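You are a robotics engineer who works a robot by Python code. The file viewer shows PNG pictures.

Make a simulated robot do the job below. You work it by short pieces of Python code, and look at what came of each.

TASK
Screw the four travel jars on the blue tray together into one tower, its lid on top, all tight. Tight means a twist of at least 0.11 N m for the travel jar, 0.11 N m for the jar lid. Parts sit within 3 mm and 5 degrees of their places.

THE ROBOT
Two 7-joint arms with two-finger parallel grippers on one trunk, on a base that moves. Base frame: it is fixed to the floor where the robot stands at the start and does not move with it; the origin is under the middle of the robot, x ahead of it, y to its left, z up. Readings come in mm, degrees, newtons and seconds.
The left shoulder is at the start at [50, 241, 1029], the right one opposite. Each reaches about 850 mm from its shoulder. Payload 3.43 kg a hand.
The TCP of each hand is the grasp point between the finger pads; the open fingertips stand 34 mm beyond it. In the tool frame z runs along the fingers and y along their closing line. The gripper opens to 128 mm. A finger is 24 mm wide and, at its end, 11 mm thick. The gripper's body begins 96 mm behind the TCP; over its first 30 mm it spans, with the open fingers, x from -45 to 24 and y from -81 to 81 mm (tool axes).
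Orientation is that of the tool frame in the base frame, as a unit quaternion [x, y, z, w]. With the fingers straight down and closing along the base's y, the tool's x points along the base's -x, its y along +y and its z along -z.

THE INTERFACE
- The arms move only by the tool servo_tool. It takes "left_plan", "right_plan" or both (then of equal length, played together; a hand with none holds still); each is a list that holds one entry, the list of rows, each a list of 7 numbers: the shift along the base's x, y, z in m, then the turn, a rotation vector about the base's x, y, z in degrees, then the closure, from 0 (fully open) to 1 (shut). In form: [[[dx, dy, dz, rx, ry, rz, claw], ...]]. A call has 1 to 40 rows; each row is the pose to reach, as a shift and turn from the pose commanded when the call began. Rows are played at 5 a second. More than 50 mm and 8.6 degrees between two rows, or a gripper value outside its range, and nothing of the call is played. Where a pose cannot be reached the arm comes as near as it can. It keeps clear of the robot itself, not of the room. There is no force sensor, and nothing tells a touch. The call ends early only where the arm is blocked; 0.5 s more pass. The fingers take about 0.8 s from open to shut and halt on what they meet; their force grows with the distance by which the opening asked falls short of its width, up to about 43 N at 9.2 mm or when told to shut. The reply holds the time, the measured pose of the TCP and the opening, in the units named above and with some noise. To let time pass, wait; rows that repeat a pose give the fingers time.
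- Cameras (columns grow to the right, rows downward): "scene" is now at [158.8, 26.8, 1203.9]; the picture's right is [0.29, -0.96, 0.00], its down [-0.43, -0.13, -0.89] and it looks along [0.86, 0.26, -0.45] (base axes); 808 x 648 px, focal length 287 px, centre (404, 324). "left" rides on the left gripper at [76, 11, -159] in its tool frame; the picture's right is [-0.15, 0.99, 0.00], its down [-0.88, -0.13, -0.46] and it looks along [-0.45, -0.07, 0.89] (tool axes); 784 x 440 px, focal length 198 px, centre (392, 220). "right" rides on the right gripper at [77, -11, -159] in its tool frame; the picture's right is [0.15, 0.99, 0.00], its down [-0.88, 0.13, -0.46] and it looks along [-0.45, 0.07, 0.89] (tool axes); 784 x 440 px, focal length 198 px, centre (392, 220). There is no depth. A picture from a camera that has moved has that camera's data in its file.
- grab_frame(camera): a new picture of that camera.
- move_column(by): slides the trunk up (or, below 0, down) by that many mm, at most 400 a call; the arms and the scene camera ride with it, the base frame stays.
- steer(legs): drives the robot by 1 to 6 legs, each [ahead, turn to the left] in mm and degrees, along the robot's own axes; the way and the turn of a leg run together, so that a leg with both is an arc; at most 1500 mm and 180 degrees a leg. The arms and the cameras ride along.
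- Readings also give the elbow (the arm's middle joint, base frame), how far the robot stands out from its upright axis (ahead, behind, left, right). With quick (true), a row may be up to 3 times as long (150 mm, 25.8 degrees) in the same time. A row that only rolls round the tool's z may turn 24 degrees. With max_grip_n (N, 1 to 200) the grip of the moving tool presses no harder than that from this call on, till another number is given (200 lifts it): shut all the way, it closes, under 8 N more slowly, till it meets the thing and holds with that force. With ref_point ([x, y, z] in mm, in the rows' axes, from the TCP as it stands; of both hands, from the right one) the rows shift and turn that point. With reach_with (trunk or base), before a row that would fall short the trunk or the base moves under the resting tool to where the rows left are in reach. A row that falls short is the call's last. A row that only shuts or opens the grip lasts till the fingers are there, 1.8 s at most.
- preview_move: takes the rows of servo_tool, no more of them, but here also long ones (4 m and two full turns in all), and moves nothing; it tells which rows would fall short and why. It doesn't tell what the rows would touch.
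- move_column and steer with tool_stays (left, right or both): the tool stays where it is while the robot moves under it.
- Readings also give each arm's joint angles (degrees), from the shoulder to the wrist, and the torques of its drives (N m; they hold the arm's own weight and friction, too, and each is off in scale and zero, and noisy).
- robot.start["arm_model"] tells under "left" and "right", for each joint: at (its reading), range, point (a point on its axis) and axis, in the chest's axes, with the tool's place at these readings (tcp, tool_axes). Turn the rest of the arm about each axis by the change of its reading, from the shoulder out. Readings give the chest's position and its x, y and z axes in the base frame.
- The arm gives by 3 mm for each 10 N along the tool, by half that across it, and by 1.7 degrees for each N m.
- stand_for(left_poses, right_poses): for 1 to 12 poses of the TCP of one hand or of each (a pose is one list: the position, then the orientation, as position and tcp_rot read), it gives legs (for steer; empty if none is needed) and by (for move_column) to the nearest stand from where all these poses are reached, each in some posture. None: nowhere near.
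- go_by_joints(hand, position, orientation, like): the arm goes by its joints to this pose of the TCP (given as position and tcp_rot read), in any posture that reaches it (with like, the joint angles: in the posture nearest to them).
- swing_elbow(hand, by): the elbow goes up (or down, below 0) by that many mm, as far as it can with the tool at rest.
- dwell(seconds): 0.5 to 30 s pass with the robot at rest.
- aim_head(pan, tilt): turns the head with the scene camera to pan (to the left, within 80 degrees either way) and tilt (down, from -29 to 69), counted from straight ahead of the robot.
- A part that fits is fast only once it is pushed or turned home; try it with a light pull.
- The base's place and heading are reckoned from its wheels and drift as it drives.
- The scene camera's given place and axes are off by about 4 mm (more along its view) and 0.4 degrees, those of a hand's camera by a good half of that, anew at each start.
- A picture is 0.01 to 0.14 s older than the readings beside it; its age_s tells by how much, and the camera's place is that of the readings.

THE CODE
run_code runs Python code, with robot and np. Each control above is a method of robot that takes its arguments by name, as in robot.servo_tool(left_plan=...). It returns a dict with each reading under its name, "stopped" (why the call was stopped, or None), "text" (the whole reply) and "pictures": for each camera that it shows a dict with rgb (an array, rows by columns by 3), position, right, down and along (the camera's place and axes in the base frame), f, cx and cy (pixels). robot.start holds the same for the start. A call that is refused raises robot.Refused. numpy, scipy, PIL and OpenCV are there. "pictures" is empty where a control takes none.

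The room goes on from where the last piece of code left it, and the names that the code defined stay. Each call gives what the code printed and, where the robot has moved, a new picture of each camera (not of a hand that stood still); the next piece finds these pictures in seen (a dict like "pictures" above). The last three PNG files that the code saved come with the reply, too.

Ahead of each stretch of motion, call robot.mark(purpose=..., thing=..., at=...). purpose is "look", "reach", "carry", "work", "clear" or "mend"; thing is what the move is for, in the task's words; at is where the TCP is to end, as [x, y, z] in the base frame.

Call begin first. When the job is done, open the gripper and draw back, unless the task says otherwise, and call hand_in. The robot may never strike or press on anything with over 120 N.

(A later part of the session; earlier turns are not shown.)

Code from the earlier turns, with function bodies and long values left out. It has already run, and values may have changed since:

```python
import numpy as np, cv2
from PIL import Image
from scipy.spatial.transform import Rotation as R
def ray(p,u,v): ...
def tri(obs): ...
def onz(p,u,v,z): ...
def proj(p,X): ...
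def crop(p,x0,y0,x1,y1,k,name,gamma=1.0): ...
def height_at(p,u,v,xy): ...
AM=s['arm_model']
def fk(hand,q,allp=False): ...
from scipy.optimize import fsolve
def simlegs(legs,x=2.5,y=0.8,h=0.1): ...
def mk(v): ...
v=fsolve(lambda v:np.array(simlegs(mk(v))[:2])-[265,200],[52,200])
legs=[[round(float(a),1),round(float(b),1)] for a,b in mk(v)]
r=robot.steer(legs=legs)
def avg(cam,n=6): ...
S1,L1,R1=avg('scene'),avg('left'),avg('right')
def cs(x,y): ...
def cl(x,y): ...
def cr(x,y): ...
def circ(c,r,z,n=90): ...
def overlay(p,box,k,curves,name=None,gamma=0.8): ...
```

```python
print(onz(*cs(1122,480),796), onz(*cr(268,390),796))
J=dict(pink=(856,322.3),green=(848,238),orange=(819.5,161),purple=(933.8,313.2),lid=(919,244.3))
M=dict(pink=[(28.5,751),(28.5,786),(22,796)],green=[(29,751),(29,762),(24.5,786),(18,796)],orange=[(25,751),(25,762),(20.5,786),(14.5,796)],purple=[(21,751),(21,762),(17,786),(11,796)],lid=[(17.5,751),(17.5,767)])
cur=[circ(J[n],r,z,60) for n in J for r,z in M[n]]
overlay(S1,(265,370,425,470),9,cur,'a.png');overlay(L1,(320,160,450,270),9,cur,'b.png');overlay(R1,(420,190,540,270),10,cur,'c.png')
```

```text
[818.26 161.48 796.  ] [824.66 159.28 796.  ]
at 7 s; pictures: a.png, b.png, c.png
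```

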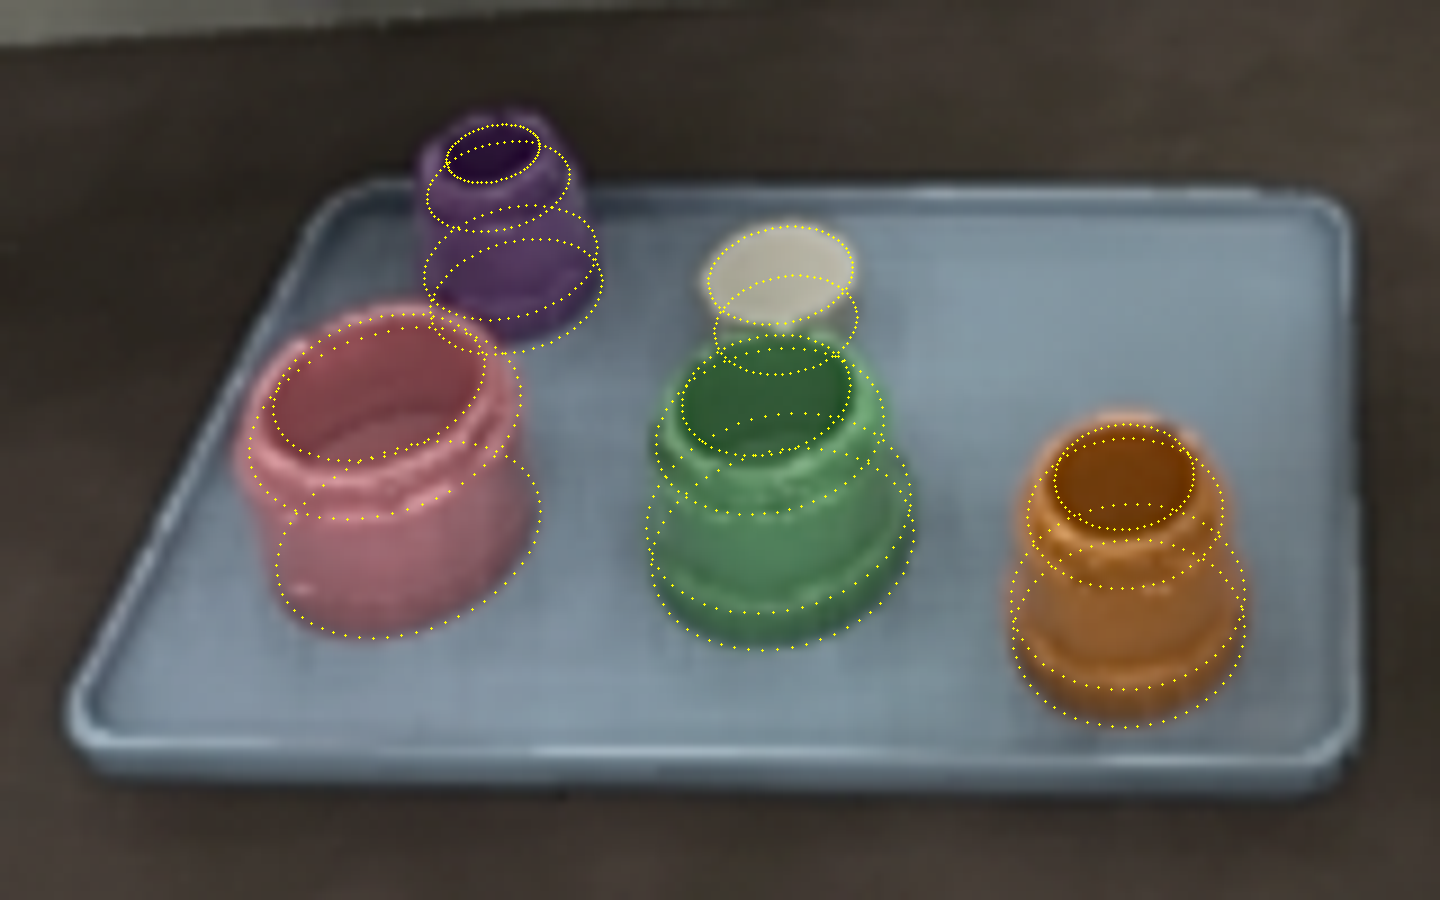

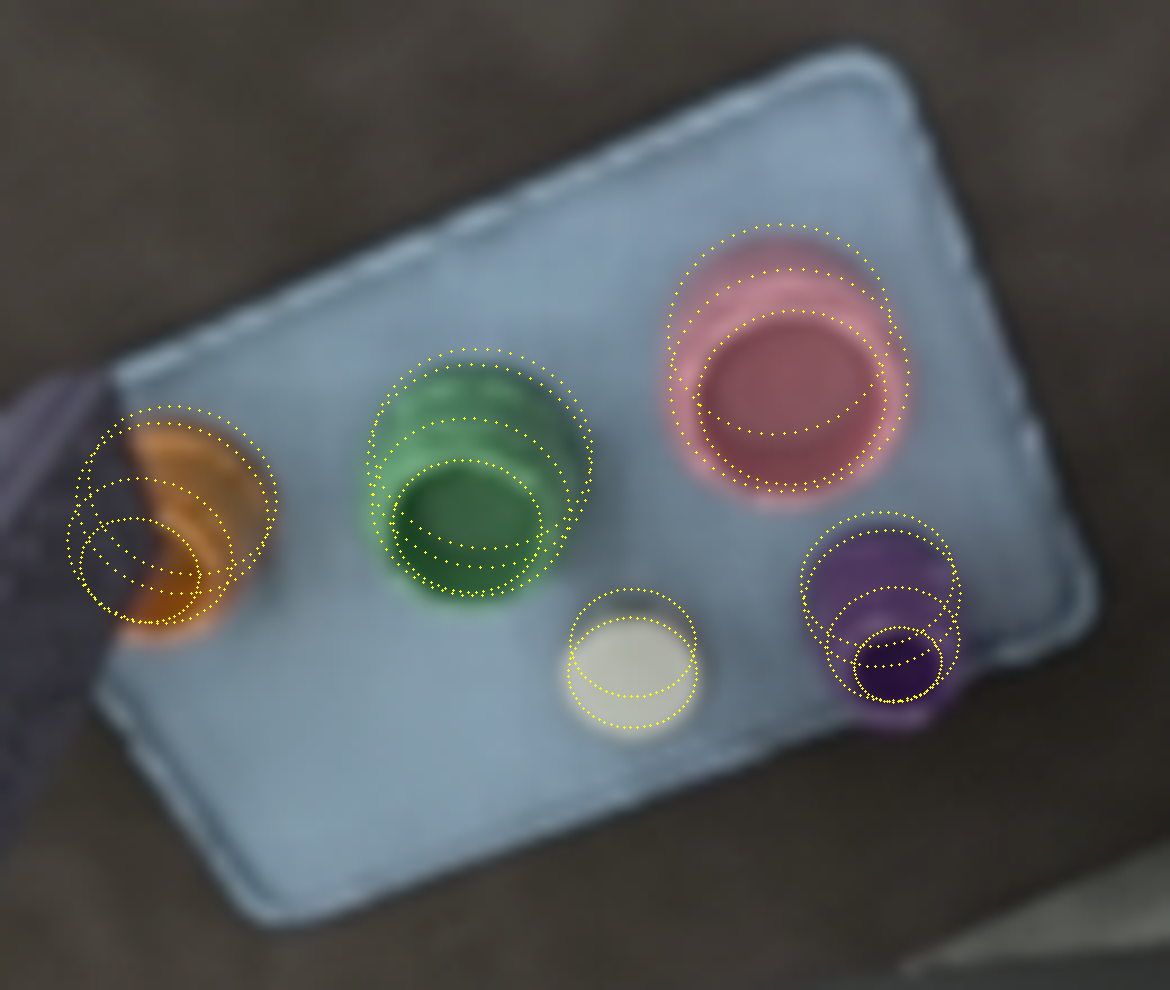

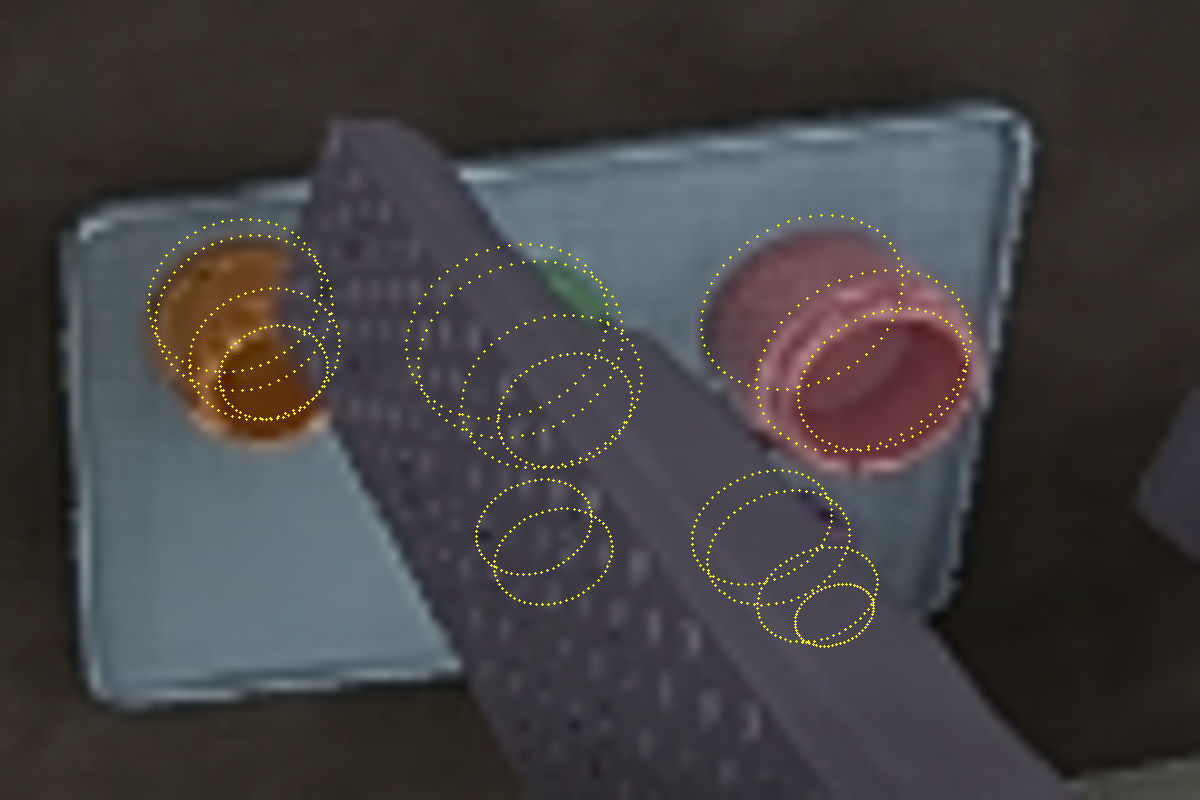

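```python
g=robot.grab_frame(camera='left');print(g['text'])
def Odown(gam):  # gam: yaw from the default (camera towards -x), degrees, counter-clockwise
    return R.from_euler('z',gam,degrees=True)*R.from_quat([0,1,0,0])
def Oside(phi,t):  # fingers towards yaw phi, t degrees below level, camera on top
    return R.from_euler('z',phi,degrees=True)*R.from_euler('y',-(90-t),degrees=True)*Odown(180)
print(Oside(10,18).as_matrix().T)
CMD={h:[np.array(r[h+'_position'],float),R.from_quat(r[h+'_tcp_rot']),0.0] for h in('left','right')}
for h in CMD: print(h,CMD[h][0],(CMD[h][1]*Odown(0).inv()).as_rotvec(degrees=True))
def claw(w): return float(np.clip(1-w/128.,0,1))
def rows_of(h,path):
    p0,O0,_=CMD[h];out=[];prev=np.zeros(3)
    for p,O,c in path:
        rv=(O*O0.inv()).as_rotvec(degrees=True);n=np.linalg.norm(rv)
        if n>1e-6:
            alt=[rv*(n+360*k)/n for k in(-1,0,1)];rv=min(alt,key=lambda a:np.linalg.norm(a-prev))
        prev=rv
        out.append([float(x) for x in np.r_[(np.array(p)-p0)/1000,rv,c]])
    return out
def ease(n):
    u=np.arange(1,n+1)/n
    if n<4: return u
    a=min(0.25,2.5/n);v=1/(1-a)
    return np.where(u<a,v*u*u/(2*a),np.where(u>1-a,1-v*(1-u)**2/(2*a),v*(u-a/2)))
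def steps(h,path):
    p,O,_=CMD[h];d=[];a=[]
    for q,Q,c in path:
        d.append(np.linalg.norm(np.array(q)-p));a.append(np.degrees((Q*O.inv()).magnitude()));p=np.array(q);O=Q
    return round(max(d),1),round(max(a),1)
n=24;u=ease(n)
pL0,pR0=CMD['left'][0],CMD['right'][0]
pathL=[(pL0+(np.array([848,245,885])-pL0)*k,Odown(-20.5+(160+20.5)*k),claw(128-48*k)) for k in u]
pathR=[(pR0+(np.array([700,262,860])-pR0)*k,Oside(159.6-149.6*k,90-68*k),claw(128-56*k)) for k in u]
print(steps('left',pathL),steps('right',pathR))
pv=robot.preview_move(left_plan=[rows_of('left',pathL)],right_plan=[rows_of('right',pathR)]);print(pv['text'])
```

```text
taken
[[ 0.3   0.05  0.95]
 [ 0.17 -0.98 -0.  ]
 [ 0.94  0.17 -0.31]]
left [ 765.5  333.2 1023. ] [  0.     0.   -20.51]
right [ 608.4   55.3 1102.2] [  0.     0.   -20.39]
(np.float64(8.5), np.float64(8.4)) (np.float64(15.4), np.float64(7.6))
every row is in reach
at 7 s; pictures: scene
```

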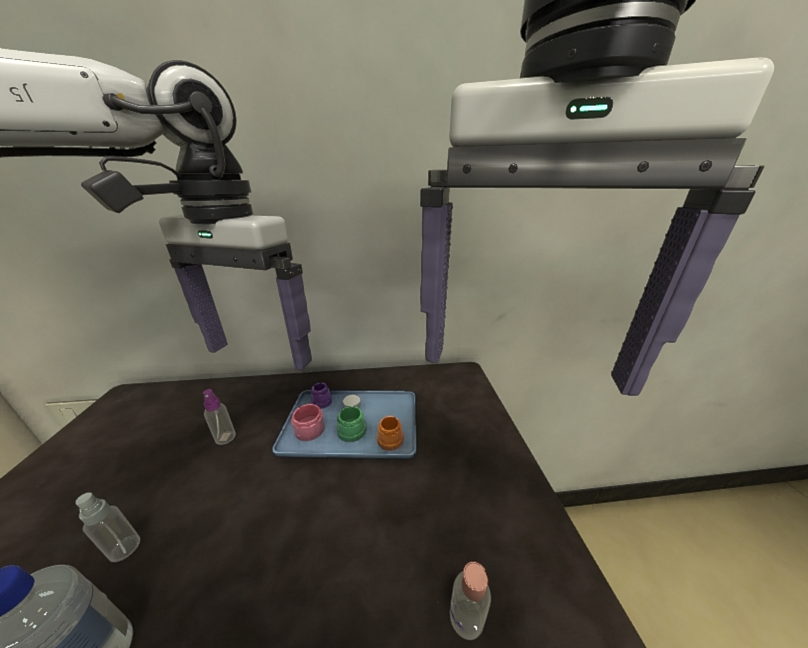

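```python
LOG=[]
def play(left=None,right=None,show=True,**kw):
    args={}
    n=max(len(left or []),len(right or []))
    P={}
    for h,pth in(('left',left),('right',right)):
        if pth:
            pth=list(pth)+[pth[-1]]*(n-len(pth));P[h]=pth
            args[h+'_plan']=[rows_of(h,pth)]
    r=robot.servo_tool(**args,**kw)
    for h,pth in P.items(): CMD[h]=[np.array(pth[-1][0],float),pth[-1][1],pth[-1][2]]
    LOG.append(r)
    if r['stopped']: print('STOPPED',r['stopped'],r['text'])
    if show: rep(r)
    return r
def rep(r,hands=('left','right')):
    for h in hands:
        p=np.array(r[h+'_position']);O=R.from_quat(r[h+'_tcp_rot'])
        print('t',r['time_s'],h,p,'err',p-CMD[h][0],'rot err',(O*CMD[h][1].inv()).as_rotvec(degrees=True),'w',r[h+'_grip_width'])
        print('    q',r[h+'_joint angles'],'tau',r[h+'_joint torques'],'elbow',r[h+'_elbow'])
n=24;u=ease(n)
pathL=[(pL0+(np.array([850,245,872])-pL0)*k,Odown(-20.5+(160+20.5)*k),claw(128-48*k)) for k in u]
pathR=[(pR0+(np.array([720,295,838])-pR0)*k,Oside(159.6-151.6*k,90-68*k),claw(128-54*k)) for k in u]
print(steps('left',pathL),steps('right',pathR))
pv=robot.preview_move(left_plan=[rows_of('left',pathL)],right_plan=[rows_of('right',pathR)]);print(pv['text'])
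if 'every row' in pv['text']:
    robot.mark(purpose="reach",thing="green travel jar (left hand) and pink travel jar (right hand)",at=[850,245,872])
    r=play(pathL,pathR);print(r['text']);print(r['pictures'].keys())
```

```text
(np.float64(9.0), np.float64(8.4)) (np.float64(17.4), np.float64(7.7))
right hand would fall short: row 23, 24 (row 23: the arm would meet the robot's body; short by 3.0 mm and 1.0 degrees; the last pose is in reach with the trunk moved by 100.0 mm; with reach_with the robot looks for a place from which the rows are in reach)
at 7 s; pictures: scene
```

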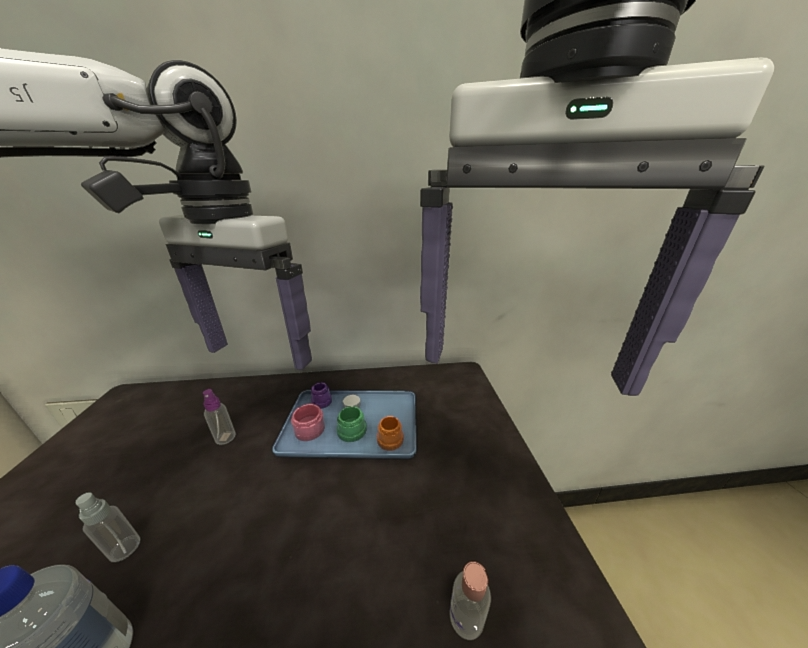

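```python
def side_tcp(c,zc,phi,t,over=12):  # TCP when the fingertips pass the jar axis by 'over'
    z=Oside(phi,t).as_matrix()[:,2]
    return np.array([c[0],c[1],zc])-z*(34-over)
for phi in (0,10,20,30,40):
  for t in (16,):
    g=side_tcp(J['pink'],770,phi,t);zt=Oside(phi,t).as_matrix()[:,2]
    pre=g-zt*105+[0,0,15]
    pth=[(pR0+(pre-pR0)*k,Oside(159.6+(phi-159.6)*k,90+(t+4-90)*k),0.4) for k in u]+[(pre+(g-pre)*k,Oside(phi,t+4-4*k),0.4) for k in ease(6)]
    print(phi,t,pre,g,robot.preview_move(right_plan=[rows_of('right',pth)])['text'])
```

```text
0 16 [733.92 322.3  820.01] [834.85 322.3  776.06] right hand would fall short: row 21, 22, 23, 24, 25, 26, 27, 28, 29, 30 (row 21: the arm would meet the robot's body; short by 9.0 mm and 4.0 degrees; no clear posture reaches the last pose from here; it does with the tool turned by [8.0, 0.0, 29.0] degrees about the base axes; with reach_with the robot looks for a place from which the rows are in reach)
10 16 [735.77 301.1  820.01] [835.17 318.63 776.06] right hand would fall short: row 23, 24, 25, 26, 27, 28, 29, 30 (row 23: the arm would meet the robot's body; short by 11.0 mm and 5.0 degrees; no clear posture reaches the last pose from here; it does with the tool turned by [8.0, 1.0, 29.0] degrees about the base axes; with reach_with the robot looks for a place from which the rows are in reach)
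20 16 [741.28 280.55 820.01] [836.13 315.07 776.06] right hand would fall short: row 28, 29, 30 (row 28: the arm would meet the robot's body; short by 12.0 mm and 0.0 degrees; the last pose is in reach with the trunk moved by -150.0 mm; with reach_with the robot looks for a place from which the rows are in reach)
30 16 [750.28 261.26 820.01] [837.69 311.73 776.06] every row is in reach
40 16 [762.48 243.83 820.01] [839.8  308.71 776.06] every row is in reach
at 7 s; pictures: scene
```

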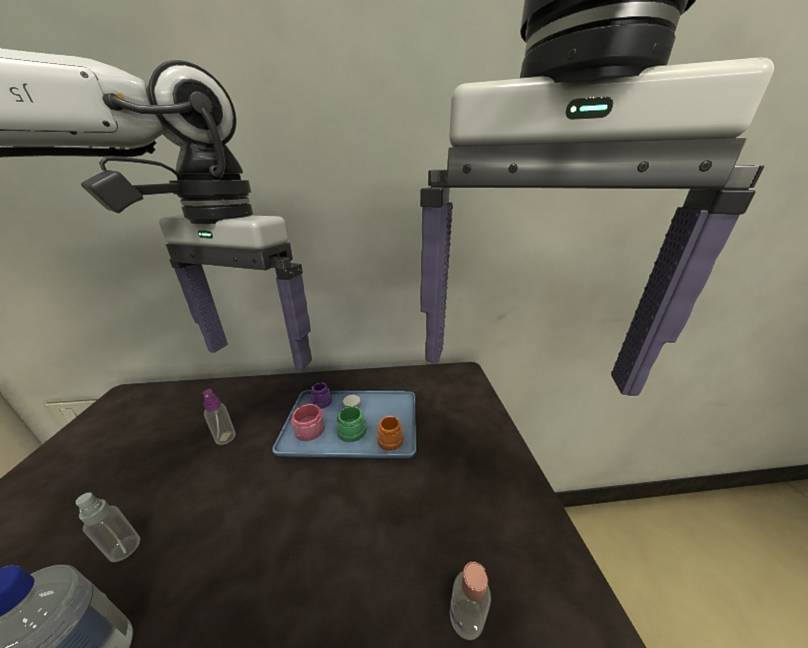

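```python
def on_tool_plane(p,u,v,h,xt):
    o,d=ray(p,u,v);Om=CMD[h][1].as_matrix();ot=Om.T@(o-CMD[h][0]);dt=Om.T@d
    return (ot+dt*(xt-ot[0])/dt[0]).round(1)
for nme,(u_,v_),xt in [('white TL',(455,86),22),('white TR',(772,60),22),('white BL',(452,143),22),('white BR',(748,135),22),('rail BL',(447,187),22),('rail BR',(731,186),22),('carr L',(429,178),12),('carr R',(764,170),12),('fing top Lout',(421,190),12),('fing top Lin',(442,190),12),('step Lout',(421,311),12),('tip Lout',(427,361),12),('tip Lin',(440,361),12),('tip Rin',(629,394),12),('tip Rout',(640,394),12),('step R',(676,342),12),('flange L',(523,70),0),('flange R',(673,55),0)]:
    print(nme,on_tool_plane(S1,u_,v_,'right',xt))
crop(S1,400,0,800,410,3,'a.png',0.7);crop(S1,60,40,330,380,4,'b.png',0.7)
```

```text
white TL [  22.    61.6 -145.9]
white TR [  22.   -68.2 -145.6]
white BL [  22.    61.3 -120.3]
white BR [  22.   -71.5 -119.6]
rail BL [ 22.   62.6 -97.8]
rail BR [ 22.  -73.8 -99. ]
carr L [  12.    76.1 -102.7]
carr R [  12.   -89.2 -105.9]
fing top Lout [ 12.   81.1 -95.7]
fing top Lin [ 12.   67.3 -95.8]
step Lout [12.  78.8 -9.6]
tip Lout [12.  72.3 36.1]
tip Lin [12.  61.2 34. ]
tip Rin [ 12.  -75.7  35.6]
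tip Rout [ 12.  -82.   34.1]
step R [ 12.  -87.8  -9.5]
flange L [   0.    28.2 -155.4]
flange R [   0.   -40.2 -155.8]
at 7 s; pictures: a.png, b.png
```

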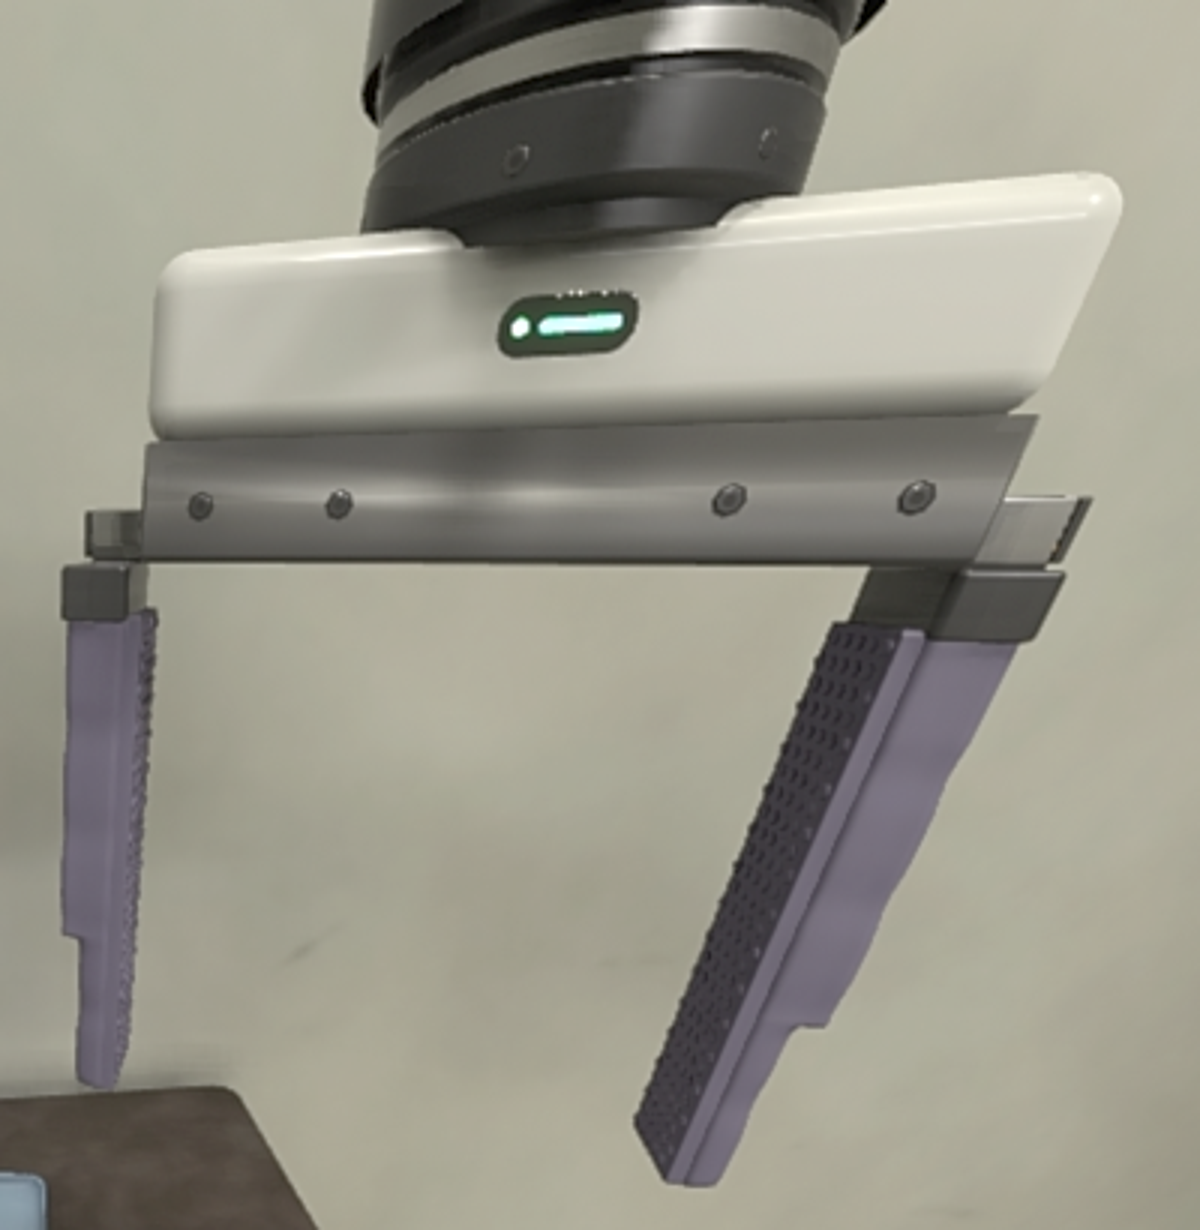

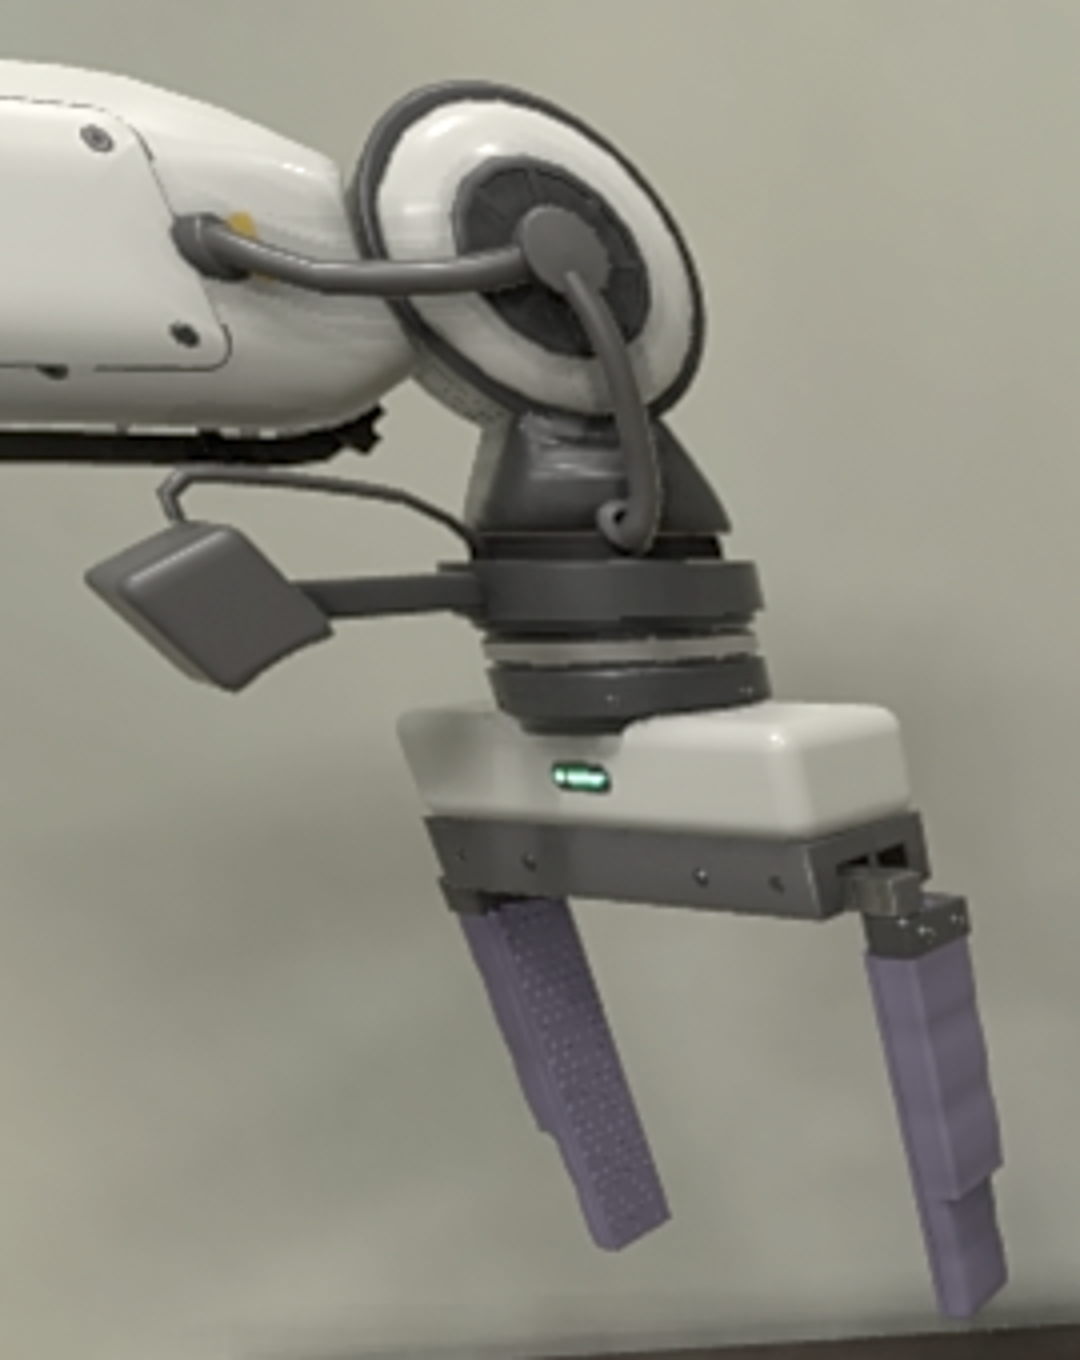

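```python
from scipy.optimize import least_squares
BT,e=tri([(S1,475,576.5),(R1,399,137.5),(L1,189,135.5)]);print('bottle top',BT,e)
CH=np.array(r['chest position']);CA=np.array(r['chest axes'])
print(CH,CA)
Rch=R.from_euler('z',-20.45,degrees=True).as_matrix()
def fkb(h,q):
    P,O,pts,ax=fk(h,q,True);return Rch@P+CH,Rch@O,pts@Rch.T+CH
print(fkb('right',r['right_joint angles'])[0],fkb('left',r['left_joint angles'])[0])
def ik(h,p,O,q0,ez=None):
    rg=np.array(AM[h]['range'])
    def f(q):
        P,Om,pts=fkb(h,q)
        return np.r_[P-p,R.from_matrix(Om@O.as_matrix().T).as_rotvec(degrees=True)*3,0.003*(q-q0),([0.3*(pts[3][2]-ez)] if ez is not None else [])]
    o=least_squares(f,np.clip(q0,rg[:,0]+.01,rg[:,1]-.01),bounds=(rg[:,0],rg[:,1]))
    return o.x,np.linalg.norm(o.fun[:6])
def segd(a,b,p):
    t=np.clip((p-a)@(b-a)/((b-a)@(b-a)),0,1);return np.linalg.norm(a+t*(b-a)-p)
for phi in (20,28,35):
    g=side_tcp(J['pink'],770,phi,16);q0=np.array([100,20,-70,70,-60,40,50.])
    for ez in (1090,1060,1030,1000,970,930):
        q,e=ik('right',g,Oside(phi,16),q0,ez);q0=q;P,O,pts=fkb('right',q)
        print(phi,ez,q.round(),round(e,1),'elbow',pts[3].round(),'bottle-forearm axis',round(segd(pts[3],pts[5],BT)))
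```

```text
bottle top [564.74  76.09 840.28] [2.946873806098775, 3.2710508462877352, 1.473391521356404]
[ 261.9  190.3 1028.5] [[ 0.94 -0.35 -0.  ]
 [ 0.35  0.94  0.  ]
 [ 0.   -0.    1.  ]]
[ 609.02   54.05 1102.18] [ 766.94  333.81 1023.9 ]
20 1090 [  91.  -23. -121.   73. -164.   45.  110.] 27.9 elbow [ 534.  -22. 1025.] bottle-forearm axis 113
20 1060 [  90.  -23. -119.   72. -164.   45.  107.] 26.5 elbow [ 533.  -22. 1017.] bottle-forearm axis 111
20 1030 [  88.  -23. -118.   71. -164.   46.  105.] 25.7 elbow [ 533.  -21. 1009.] bottle-forearm axis 108
20 1000 [  86.  -23. -116.   70. -164.   47.  102.] 25.4 elbow [ 532.  -21. 1001.] bottle-forearm axis 105
20 970 [  84.  -23. -115.   69. -164.   47.   99.] 25.7 elbow [531. -20. 993.] bottle-forearm axis 103
20 930 [  82.  -23. -112.   68. -164.   48.   95.] 27.2 elbow [530. -19. 982.] bottle-forearm axis 99
28 1090 [  94.  -23. -124.   72. -164.   37.  111.] 28.1 elbow [ 534.  -23. 1038.] bottle-forearm axis 118
28 1060 [  93.  -23. -123.   71. -164.   38.  108.] 27.1 elbow [ 534.  -23. 1030.] bottle-forearm axis 115
28 1030 [  91.  -23. -121.   70. -164.   38.  106.] 26.6 elbow [ 534.  -22. 1022.] bottle-forearm axis 113
28 1000 [  89.  -23. -120.   69. -164.   39.  104.] 26.7 elbow [ 533.  -22. 1014.] bottle-forearm axis 110
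28 970 [  84.  -20. -113.   69. -164.   38.   93.] 28.4 elbow [532. -37. 990.] bottle-forearm axis 99
28 930 [  73.  -15.  -99.   69. -164.   36.   72.] 30.6 elbow [522. -59. 940.] bottle-forearm axis 76
35 1090 [  96.  -23. -126.   70. -164.   29.  110.] 32.8 elbow [ 533.  -23. 1046.] bottle-forearm axis 124
35 1060 [  94.  -22. -124.   69. -164.   29.  106.] 31.9 elbow [ 534.  -28. 1035.] bottle-forearm axis 119
35 1030 [  87.  -17. -115.   69. -164.   28.   93.] 29.6 elbow [ 534.  -51. 1004.] bottle-forearm axis 106
35 1000 [  81.  -14. -108.   69. -164.   27.   82.] 27.1 elbow [530. -66. 974.] bottle-forearm axis 92
35 970 [  75.  -12. -101.   69. -164.   27.   72.] 24.5 elbow [523. -74. 945.] bottle-forearm axis 78
35 930 [  66.  -11.  -92.   69. -164.   26.   58.] 20.9 elbow [509. -78. 907.] bottle-forearm axis 58
at 7 s; pictures: none, as the robot has not moved
```

```python
for phi in (10,20,28,35):
    g=side_tcp(J['pink'],770,phi,16)
    for q00 in ([80,-10,-110,70,10,-40,-90.],[60,-10,-90,70,160,30,60.]):
      q0=np.array(q00)
      for ez in (1060,1020,980,940,900,850):
        q,e=ik('right',g,Oside(phi,16),q0,ez);q0=q;P,O,pts=fkb('right',q)
        if e<3: print(phi,ez,q.round(),round(e,1),'elbow',pts[3].round(),'bottle-forearm axis',round(segd(pts[3],pts[5],BT)))
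```

```text
20 980 [  80.  -23. -118.   69.    0.  -50.  -70.] 2.2 elbow [528. -20. 972.] bottle-forearm axis 75
20 940 [  73.  -21. -110.   68.   -4.  -50.  -79.] 0.0 elbow [521. -28. 940.] bottle-forearm axis 57
20 900 [  64.  -18. -100.   68.  -10.  -49.  -91.] 0.0 elbow [507. -33. 900.] bottle-forearm axis 36
20 850 [  52.  -18.  -86.   68.  -17.  -46. -107.] 0.0 elbow [477. -25. 850.] bottle-forearm axis 28
20 850 [ 52. -18. -86.  68. 163.  46.  73.] 0.0 elbow [477. -25. 850.] bottle-forearm axis 28
28 1020 [  89.  -23. -127.   71.   -3.  -41.  -55.] 2.0 elbow [ 533.  -23. 1010.] bottle-forearm axis 85
28 980 [  82.  -20. -120.   70.   -5.  -41.  -66.] 0.0 elbow [531. -39. 980.] bottle-forearm axis 71
28 940 [  74.  -16. -109.   70.   -7.  -40.  -80.] 0.0 elbow [522. -54. 940.] bottle-forearm axis 51
28 900 [ 65. -14. -99.  70.  -9. -39. -94.] 0.0 elbow [507. -59. 900.] bottle-forearm axis 31
28 850 [  53.  -14.  -84.   70.  -11.  -37. -114.] 0.0 elbow [479. -50. 850.] bottle-forearm axis 9
35 1020 [  91.  -22. -131.   70.  -14.  -34.  -45.] 0.0 elbow [ 534.  -30. 1020.] bottle-forearm axis 84
35 980 [  82.  -16. -119.   70.  -13.  -32.  -63.] 0.0 elbow [531. -57. 980.] bottle-forearm axis 69
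35 940 [  74.  -13. -108.   70.  -10.  -30.  -80.] 0.0 elbow [522. -72. 940.] bottle-forearm axis 54
35 900 [ 65. -11. -97.  70.  -7. -29. -99.] 0.0 elbow [506. -76. 900.] bottle-forearm axis 37
35 850 [  53.  -11.  -82.   70.   -1.  -28. -125.] 0.0 elbow [478. -65. 850.] bottle-forearm axis 12
35 1020 [  91.  -22. -132.   70.  164.   34.  138.] 2.7 elbow [ 534.  -30. 1020.] bottle-forearm axis 83
at 7 s; pictures: none, as the robot has not moved
```

```python
CH0=CH.copy()
for dz in (60,100,140):
  CH=CH0+[0,0,dz]
  for phi in (22,30):
    g=side_tcp(J['pink'],770,phi,16);q0=np.array([80,-10,-110,70,10,-40,-90.])
    for ez in (1090,1050,1010,970,930,890):
        q,e=ik('right',g,Oside(phi,16),q0,ez);q0=q;P,O,pts=fkb('right',q)
        if e<3: print(dz,phi,ez,q.round(),round(e,1),'elbow',pts[3].round(),'bottle-forearm axis',round(segd(pts[3],pts[5],BT)))
  for nme,z in (('lid',790),('purple',800),('pink',950)):
    q,e=ik('left',np.r_[J[nme],z],Odown(180),np.array([60,60,60,60,-60,90,0.]),CH[2]+120)
    print('   left',nme,q.round(),round(e,1))
CH=CH0.copy()
```

```text
60 22 970 [  67.  -22. -116.   59.  -13.  -44.  -71.] 0.0 elbow [509. -16. 970.] bottle-forearm axis 72
60 22 930 [  57.  -19. -102.   59.  -20.  -42.  -85.] 0.0 elbow [490. -24. 930.] bottle-forearm axis 53
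60 22 890 [  46.  -18.  -87.   59.  -27.  -37. -100.] 0.0 elbow [461. -17. 890.] bottle-forearm axis 44
60 30 1010 [  76.  -23. -128.   61.  -16.  -37.  -53.] 0.0 elbow [ 523.  -21. 1010.] bottle-forearm axis 82
60 30 970 [  67.  -18. -114.   61.  -19.  -34.  -70.] 0.0 elbow [511. -40. 970.] bottle-forearm axis 63
60 30 930 [  58.  -15. -101.   61.  -21.  -31.  -86.] 0.0 elbow [492. -47. 930.] bottle-forearm axis 43
60 30 890 [  47.  -14.  -85.   61.  -21.  -27. -107.] 0.0 elbow [463. -39. 890.] bottle-forearm axis 27
   left lid [ 109.   22. -147.   62.  -46.   59.   39.] 4.8
   left purple [ 110.   30. -147.   62.  -49.   61.   32.] 4.1
   left pink [ 126.   47. -127.   84.  -66.   84.   49.] 0.0
100 22 970 [  57.  -23. -112.   50.  -24.  -39.  -71.] 0.0 elbow [487.  -4. 970.] bottle-forearm axis 75
100 22 930 [ 46. -21. -93.  50. -34. -34. -87.] 0.0 elbow [458.  -4. 930.] bottle-forearm axis 63
100 22 890 [  31.  -23.  -67.   51.  -45.  -24. -111.] 0.5 elbow [411.  25. 893.] bottle-forearm axis 73
100 30 1010 [  67.  -23. -126.   52.  -25.  -34.  -53.] 0.4 elbow [ 508.  -14. 1008.] bottle-forearm axis 81
100 30 970 [  58.  -19. -110.   52.  -31.  -29.  -69.] 0.0 elbow [490. -28. 970.] bottle-forearm axis 63
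100 30 930 [ 47. -17. -91.  52. -34. -24. -90.] 0.0 elbow [462. -26. 930.] bottle-forearm axis 46
100 30 890 [  32.  -20.  -64.   52.  -27.  -15. -131.] 0.0 elbow [414.   8. 890.] bottle-forearm axis 50
   left lid [ 104.   22. -147.   61.  -47.   55.   39.] 7.3
   left purple [ 106.   30. -147.   61.  -50.   57.   33.] 6.4
   left pink [ 125.   46. -134.   86.  -64.   76.   48.] 0.0
140 30 1010 [  55.  -23. -118.   41.  -41.  -28.  -52.] 2.0 elbow [ 482.   -3. 1003.] bottle-forearm axis 79
140 30 970 [ 46. -21. -97.  40. -52. -21. -67.] 0.0 elbow [458.  -2. 970.] bottle-forearm axis 67
140 30 930 [ 31. -23. -63.  41. -60.  -9. -99.] 0.9 elbow [415.  23. 935.] bottle-forearm axis 66
   left lid [ 100.   21. -147.   59.  -48.   51.   39.] 10.4
   left purple [ 101.   29. -147.   59.  -50.   53.   33.] 9.2
   left pink [ 125.   43. -141.   87.  -62.   68.   48.] 0.0
at 7 s; pictures: none, as the robot has not moved
```

```python
crop(R1,290,0,660,130,4,'a.png',0.6)
for zt in (748,752):
    print([onz(R1,u_,v_,zt).round() for u_,v_ in [(330,96),(400,73),(480,46),(560,19)]],[onz(L1,u_,v_,zt).round() for u_,v_ in [(160,101),(200,58)]])
Rch0=Rch.copy()
for hd,dx,dy in ((-20.4,0,0),(-12,0,0),(-10,10,0),(-15,0,80)):
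  CH=CH0+[dx,dy,0];Rch=R.from_euler('z',hd,degrees=True).as_matrix()
  print('stand',hd,dx,dy)
  for phi in (15,22,30):
    g=side_tcp(J['pink'],770,phi,18);q0=np.array([80,-10,-110,70,10,-40,-90.])
    for ez in (1100,1060,1020,980,940):
        q,e=ik('right',g,Oside(phi,18),q0,ez);q0=q;P,O,pts=fkb('right',q)
        if e<1: print('  ',phi,ez,q.round(),'elbow',pts[3].round(),'clear',round(segd(pts[3],pts[5],BT)))
  for nme,z in (('lid',790),('purple',800),('orange',800),('pink',950)):
    q,e=ik('left',np.r_[J[nme],z],Odown(180),np.array([-60,135,40,60,-50,90,0.]),None)
    print('   left',nme,q.round(),round(e,1))
CH=CH0.copy();Rch=Rch0.copy()
```

```text
[array([461., -56., 748.]), array([452., 103., 748.]), array([442., 269., 748.]), array([433., 420., 748.])] [array([461.,   0., 748.]), array([455., 123., 748.])]
[array([461., -55., 752.]), array([453., 103., 752.]), array([443., 268., 752.]), array([433., 417., 752.])] [array([464.,   4., 752.]), array([457., 125., 752.])]
stand -20.4 0 0
   22 980 [  82.  -23. -118.   69.    3.  -48.  -71.] elbow [530. -22. 980.] clear 81
   22 940 [  73.  -19. -108.   69.   -2.  -48.  -83.] elbow [522. -36. 940.] clear 59
   30 1020 [  91.  -23. -128.   71.   -2.  -38.  -55.] elbow [ 534.  -23. 1019.] clear 91
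   30 980 [  82.  -18. -117.   71.   -3.  -38.  -71.] elbow [531. -47. 980.] clear 74
   30 940 [  74.  -15. -107.   71.   -3.  -37.  -86.] elbow [522. -60. 940.] clear 56
   left lid [-66. 147.  46.  72. -60.  64.  46.] 20.7
   left purple [-66. 147.  40.  61. -53.  70.  33.] 1.9
   left orange [-66. 147.  57.  91. -70.  65.  69.] 23.5
   left pink [-41. 141.  38.  79. -51.  84.  42.] 0.0
stand -12 0 0
   15 1020 [  91.  -23. -127.   75.   14.  -61.  -59.] elbow [ 562.   18. 1020.] clear 116
   15 980 [  82.  -18. -117.   75.    7.  -62.  -70.] elbow [563.  -6. 980.] clear 92
   15 940 [  74.  -14. -108.   75.   -0.  -63.  -80.] elbow [556. -21. 940.] clear 67
   22 1020 [  91.  -18. -126.   78.    7.  -54.  -59.] elbow [ 568.  -10. 1020.] clear 104
   22 980 [  82.  -13. -116.   78.    2.  -55.  -71.] elbow [567. -33. 980.] clear 84
   22 940 [  74.   -9. -107.   78.   -2.  -55.  -82.] elbow [558. -48. 940.] clear 63
   30 1060 [  99.  -20. -137.   80.    1.  -45.  -42.] elbow [ 565.   -0. 1060.] clear 111
   30 1020 [  91.  -12. -126.   80.   -1.  -45.  -58.] elbow [ 571.  -37. 1020.] clear 96
   30 980 [  82.   -8. -116.   80.   -3.  -45.  -72.] elbow [567. -60. 980.] clear 81
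   30 940 [  74.   -5. -106.   80.   -4.  -44.  -84.] elbow [558. -74. 940.] clear 64
   left lid [-66. 147.  51.  80. -66.  54.  48.] 64.4
   left purple [-66. 147.  48.  71. -61.  61.  38.] 42.4
   left orange [-66. 147.  59.  96. -72.  55.  67.] 67.2
   left pink [-61. 147.  69.  68. -67.  95.  44.] 0.0
stand -10 10 0
   15 1020 [  91.  -20. -126.   79.   13.  -64.  -59.] elbow [ 582.   14. 1020.] clear 118
   15 980 [  82.  -15. -117.   79.    6.  -66.  -69.] elbow [583. -10. 980.] clear 95
   15 940 [  74.  -12. -108.   79.   -0.  -67.  -79.] elbow [575. -25. 940.] clear 71
   22 1060 [  99.  -22. -135.   82.   12.  -56.  -46.] elbow [ 578.   21. 1060.] clear 125
   22 1020 [  91.  -15. -125.   82.    6.  -58.  -59.] elbow [ 587.  -14. 1020.] clear 107
   22 980 [  82.  -10. -116.   82.    2.  -59.  -71.] elbow [586. -37. 980.] clear 88
   22 940 [  74.   -7. -107.   82.   -3.  -59.  -81.] elbow [577. -52. 940.] clear 68
   30 1060 [  99.  -16. -135.   84.    1.  -49.  -44.] elbow [ 584.   -7. 1060.] clear 113
   30 1020 [  91.  -10. -125.   84.   -1.  -49.  -59.] elbow [ 589.  -42. 1020.] clear 99
   30 980 [  83.   -5. -116.   84.   -3.  -49.  -72.] elbow [586. -65. 980.] clear 85
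   30 940 [  74.   -2. -106.   84.   -5.  -48.  -84.] elbow [576. -79. 940.] clear 69
   left lid [-66. 147.  52.  83. -67.  52.  50.] 70.8
   left purple [-66. 147.  50.  74. -63.  59.  40.] 47.8
   left orange [-66. 147.  60.  99. -73.  53.  68.] 75.0
   left pink [-66. 147.  78.  70. -72.  98.  46.] 2.6
stand -15 0 80
   15 1060 [  99.  -18. -135.   86.   10.  -58.  -47.] elbow [ 555.   54. 1060.] clear 140
   15 1020 [  91.  -11. -125.   86.    5.  -60.  -60.] elbow [ 558.   19. 1020.] clear 116
   15 980 [  83.   -6. -116.   86.    1.  -60.  -71.] elbow [553.  -4. 980.] clear 91
   15 940 [  74.   -3. -107.   86.   -3.  -60.  -81.] elbow [543. -18. 940.] clear 66
   22 1100 [ 108.  -23. -146.   88.    4.  -51.  -29.] elbow [ 545.   81. 1098.] clear 143
   22 1060 [  99.  -13. -135.   88.    1.  -52.  -46.] elbow [ 557.   28. 1060.] clear 124
   22 1020 [  91.   -6. -125.   88.   -1.  -52.  -60.] elbow [ 557.   -7. 1020.] clear 103
   22 980 [  83.   -2. -115.   88.   -3.  -52.  -72.] elbow [550. -29. 980.] clear 82
   22 940 [  74.    1. -106.   88.   -5.  -51.  -83.] elbow [538. -42. 940.] clear 60
   30 1100 [ 107.  -18. -147.   88.  -10.  -46.  -24.] elbow [ 549.   54. 1096.] clear 126
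   30 1060 [  99.   -8. -135.   88.  -10.  -44.  -42.] elbow [ 556.    3. 1060.] clear 110
   30 1020 [  91.   -2. -125.   88.  -10.  -42.  -58.] elbow [ 553.  -31. 1020.] clear 94
   30 980 [  83.    3. -115.   88.   -9.  -40.  -72.] elbow [545. -53. 980.] clear 76
   30 940 [  74.    6. -105.   88.   -7.  -39.  -86.] elbow [532. -65. 940.] clear 58
   left lid [-66. 147.  52.  84. -68.  49.  56.] 85.6
   left purple [-66. 147.  50.  76. -64.  57.  47.] 57.7
   left orange [-66. 147.  59.  99. -74.  48.  73.] 98.1
   left pink [-66. 147.  79.  73. -72.  94.  55.] 15.6
at 7 s; pictures: a.png
```

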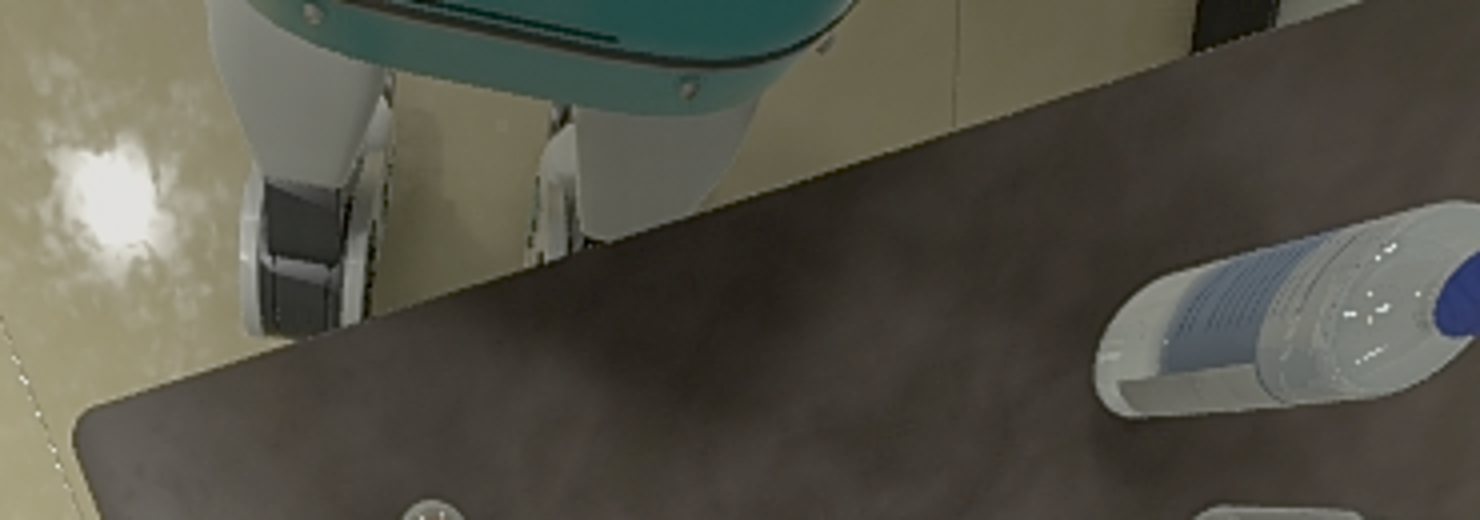

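```python
CH=CH0+[12,-3,0];Rch=R.from_euler('z',-10.4,degrees=True).as_matrix()
q0=np.array([105,20,-120,50,-50,70,0.])
for nme,z in (('green',875),('green',800),('pink',835),('orange',800),('pink',870),('purple',800),('pink',900),('lid',788),('pink',930),('pink',990)):
  for ez in (1060,1130):
    q,e=ik('left',np.r_[J[nme],z],Odown(170),q0,ez);P,O,pts=fkb('left',q)
    print('   left',nme,z,q.round(),round(e,1),pts[3].round())
qL,e=ik('left',np.array([850,255,880]),Odown(170),q0,1150);print(qL.round(),e)
qL0=np.array(r['left_joint angles']);qR0=np.array(r['right_joint angles'])
for k in np.linspace(0,1,9):
    P,O,pts=fkb('left',qL0+(qL-qL0)*k);print(P.round(),O[:,2].round(2),pts[3].round(),pts[5].round())
phi,t=22,18
g=side_tcp(J['pink'],770,phi,t);zt=Oside(phi,t).as_matrix()[:,2];pre=g-zt*100+[0,0,25]
qR,e=ik('right',pre,Oside(phi,t+6),np.array([95,-10,-125,90,0,-58,-55.]),1070);print(pre,qR.round(),e)
for k in np.linspace(0,1,9):
    P,O,pts=fkb('right',qR0+(qR-qR0)*k);print(P.round(),O[:,2].round(2),pts[3].round(),pts[5].round(),round(segd(pts[3],pts[5],BT)))
CH=CH0.copy();Rch=Rch0.copy()
```

```text
left green 875 [ 96.  25. -84.  71. -88. 100.  47.] 0.0 [ 670.  475. 1060.]
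   left green 875 [ 112.   23. -112.   71.  -67.   85.   44.] 0.0 [ 655.  468. 1130.]
   left green 800 [  97.   26. -100.   73.  -82.   85.   47.] 0.0 [ 669.  479. 1060.]
   left green 800 [ 112.   19. -128.   73.  -60.   70.   42.] 0.0 [ 658.  451. 1130.]
   left pink 835 [ 97.  38. -94.  78. -84.  92.  40.] 0.0 [ 649.  540. 1060.]
   left pink 835 [ 114.   33. -123.   78.  -66.   77.   36.] 0.0 [ 640.  523. 1130.]
   left orange 800 [ 97.  16. -99.  71. -82.  85.  55.] 0.0 [ 676.  424. 1060.]
   left orange 800 [ 111.   10. -125.   71.  -58.   70.   49.] 0.0 [ 660.  398. 1130.]
   left pink 870 [ 97.  37. -86.  76. -87.  99.  40.] 0.0 [ 651.  537. 1060.]
   left pink 870 [ 114.   34. -116.   76.  -68.   84.   37.] 0.0 [ 638.  528. 1130.]
   left purple 800 [  97.   22. -107.   46.  -75.   84.   23.] 0.0 [ 672.  460. 1060.]
   left purple 800 [ 110.   14. -147.   48.  -38.   71.   15.] 1.8 [ 664.  424. 1119.]
   left pink 900 [ 96.  36. -80.  75. -89. 105.  40.] 0.0 [ 653.  531. 1060.]
   left pink 900 [ 114.   35. -110.   75.  -70.   90.   37.] 0.0 [ 637.  529. 1130.]
   left lid 788 [  97.   14. -110.   45.  -72.   82.   29.] 0.0 [ 676.  417. 1060.]
   left lid 788 [ 109.    6. -147.   48.  -36.   69.   21.] 2.7 [ 663.  383. 1115.]
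   left pink 930 [ 95.  34. -73.  72. -92. 111.  39.] 0.0 [ 657.  521. 1060.]
   left pink 930 [ 113.   34. -104.   72.  -72.   96.   37.] 0.0 [ 638.  527. 1130.]
   left pink 990 [102.  32. -72.  67. -90. 115.  38.] 4.8 [ 656.  511. 1090.]
   left pink 990 [112.  32. -90.  65. -78. 108.  36.] 0.0 [ 644.  512. 1130.]
[ 117.   24. -119.   72.  -61.   82.   40.] 0.0003263145443587528
[ 746.  417. 1024.] [ 0.  0. -1.] [ 511.  602. 1231.] [ 746.  417. 1260.]
[ 749.  529. 1022.] [ 0.08 -0.17 -0.98] [ 451.  666. 1192.] [ 729.  570. 1254.]
[744. 588. 973.] [ 0.13 -0.38 -0.92] [ 422.  706. 1123.] [ 714.  678. 1189.]
[754. 577. 903.] [ 0.1  -0.57 -0.82] [ 434.  718. 1048.] [ 730.  711. 1096.]
[778. 504. 850.] [-0.   -0.69 -0.72] [481. 702. 991.] [ 778.  667. 1020.]
[798. 402. 827.] [-0.15 -0.7  -0.7 ] [548. 661. 974.] [833. 567. 992.]
[806. 310. 827.] [-0.25 -0.57 -0.78] [ 611.  605. 1001.] [ 866.  445. 1011.]
[817. 257. 840.] [-0.22 -0.32 -0.92] [ 649.  540. 1066.] [ 868.  334. 1058.]
[850. 255. 880.] [-0.  0. -1.] [ 646.  474. 1150.] [ 850.  255. 1116.]
[748.42 278.83 832.7 ] [  99.   -6. -116.  109.   18.  -71.  -67.] 0.00016135667766983304
[ 639.  114. 1102.] [-0. -0. -1.] [ 528. -129. 1202.] [ 640.  114. 1338.] 417
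[ 626.  213. 1062.] [-0.1   0.31 -0.95] [ 539. -121. 1187.] [ 650.  140. 1285.] 394
[ 606.  301. 1045.] [-0.2   0.59 -0.79] [ 550. -113. 1172.] [ 653.  163. 1230.] 364
[ 599.  370. 1043.] [-0.22  0.8  -0.56] [ 559. -105. 1156.] [ 650.  180. 1175.] 329
[ 616.  415. 1041.] [-0.11  0.94 -0.33] [ 567.  -97. 1139.] [ 641.  194. 1119.] 291
[ 655.  431. 1020.] [ 0.13  0.97 -0.2 ] [ 574.  -89. 1122.] [ 625.  202. 1066.] 250
[703. 415. 972.] [ 0.42  0.89 -0.19] [ 580.  -81. 1105.] [ 604.  205. 1016.] 209
[739. 363. 903.] [ 0.68  0.67 -0.28] [ 584.  -73. 1087.] [578. 204. 970.] 170
[748. 279. 833.] [ 0.85  0.34 -0.41] [ 587.  -64. 1070.] [549. 198. 929.] 136
at 7 s; pictures: none, as the robot has not moved
```

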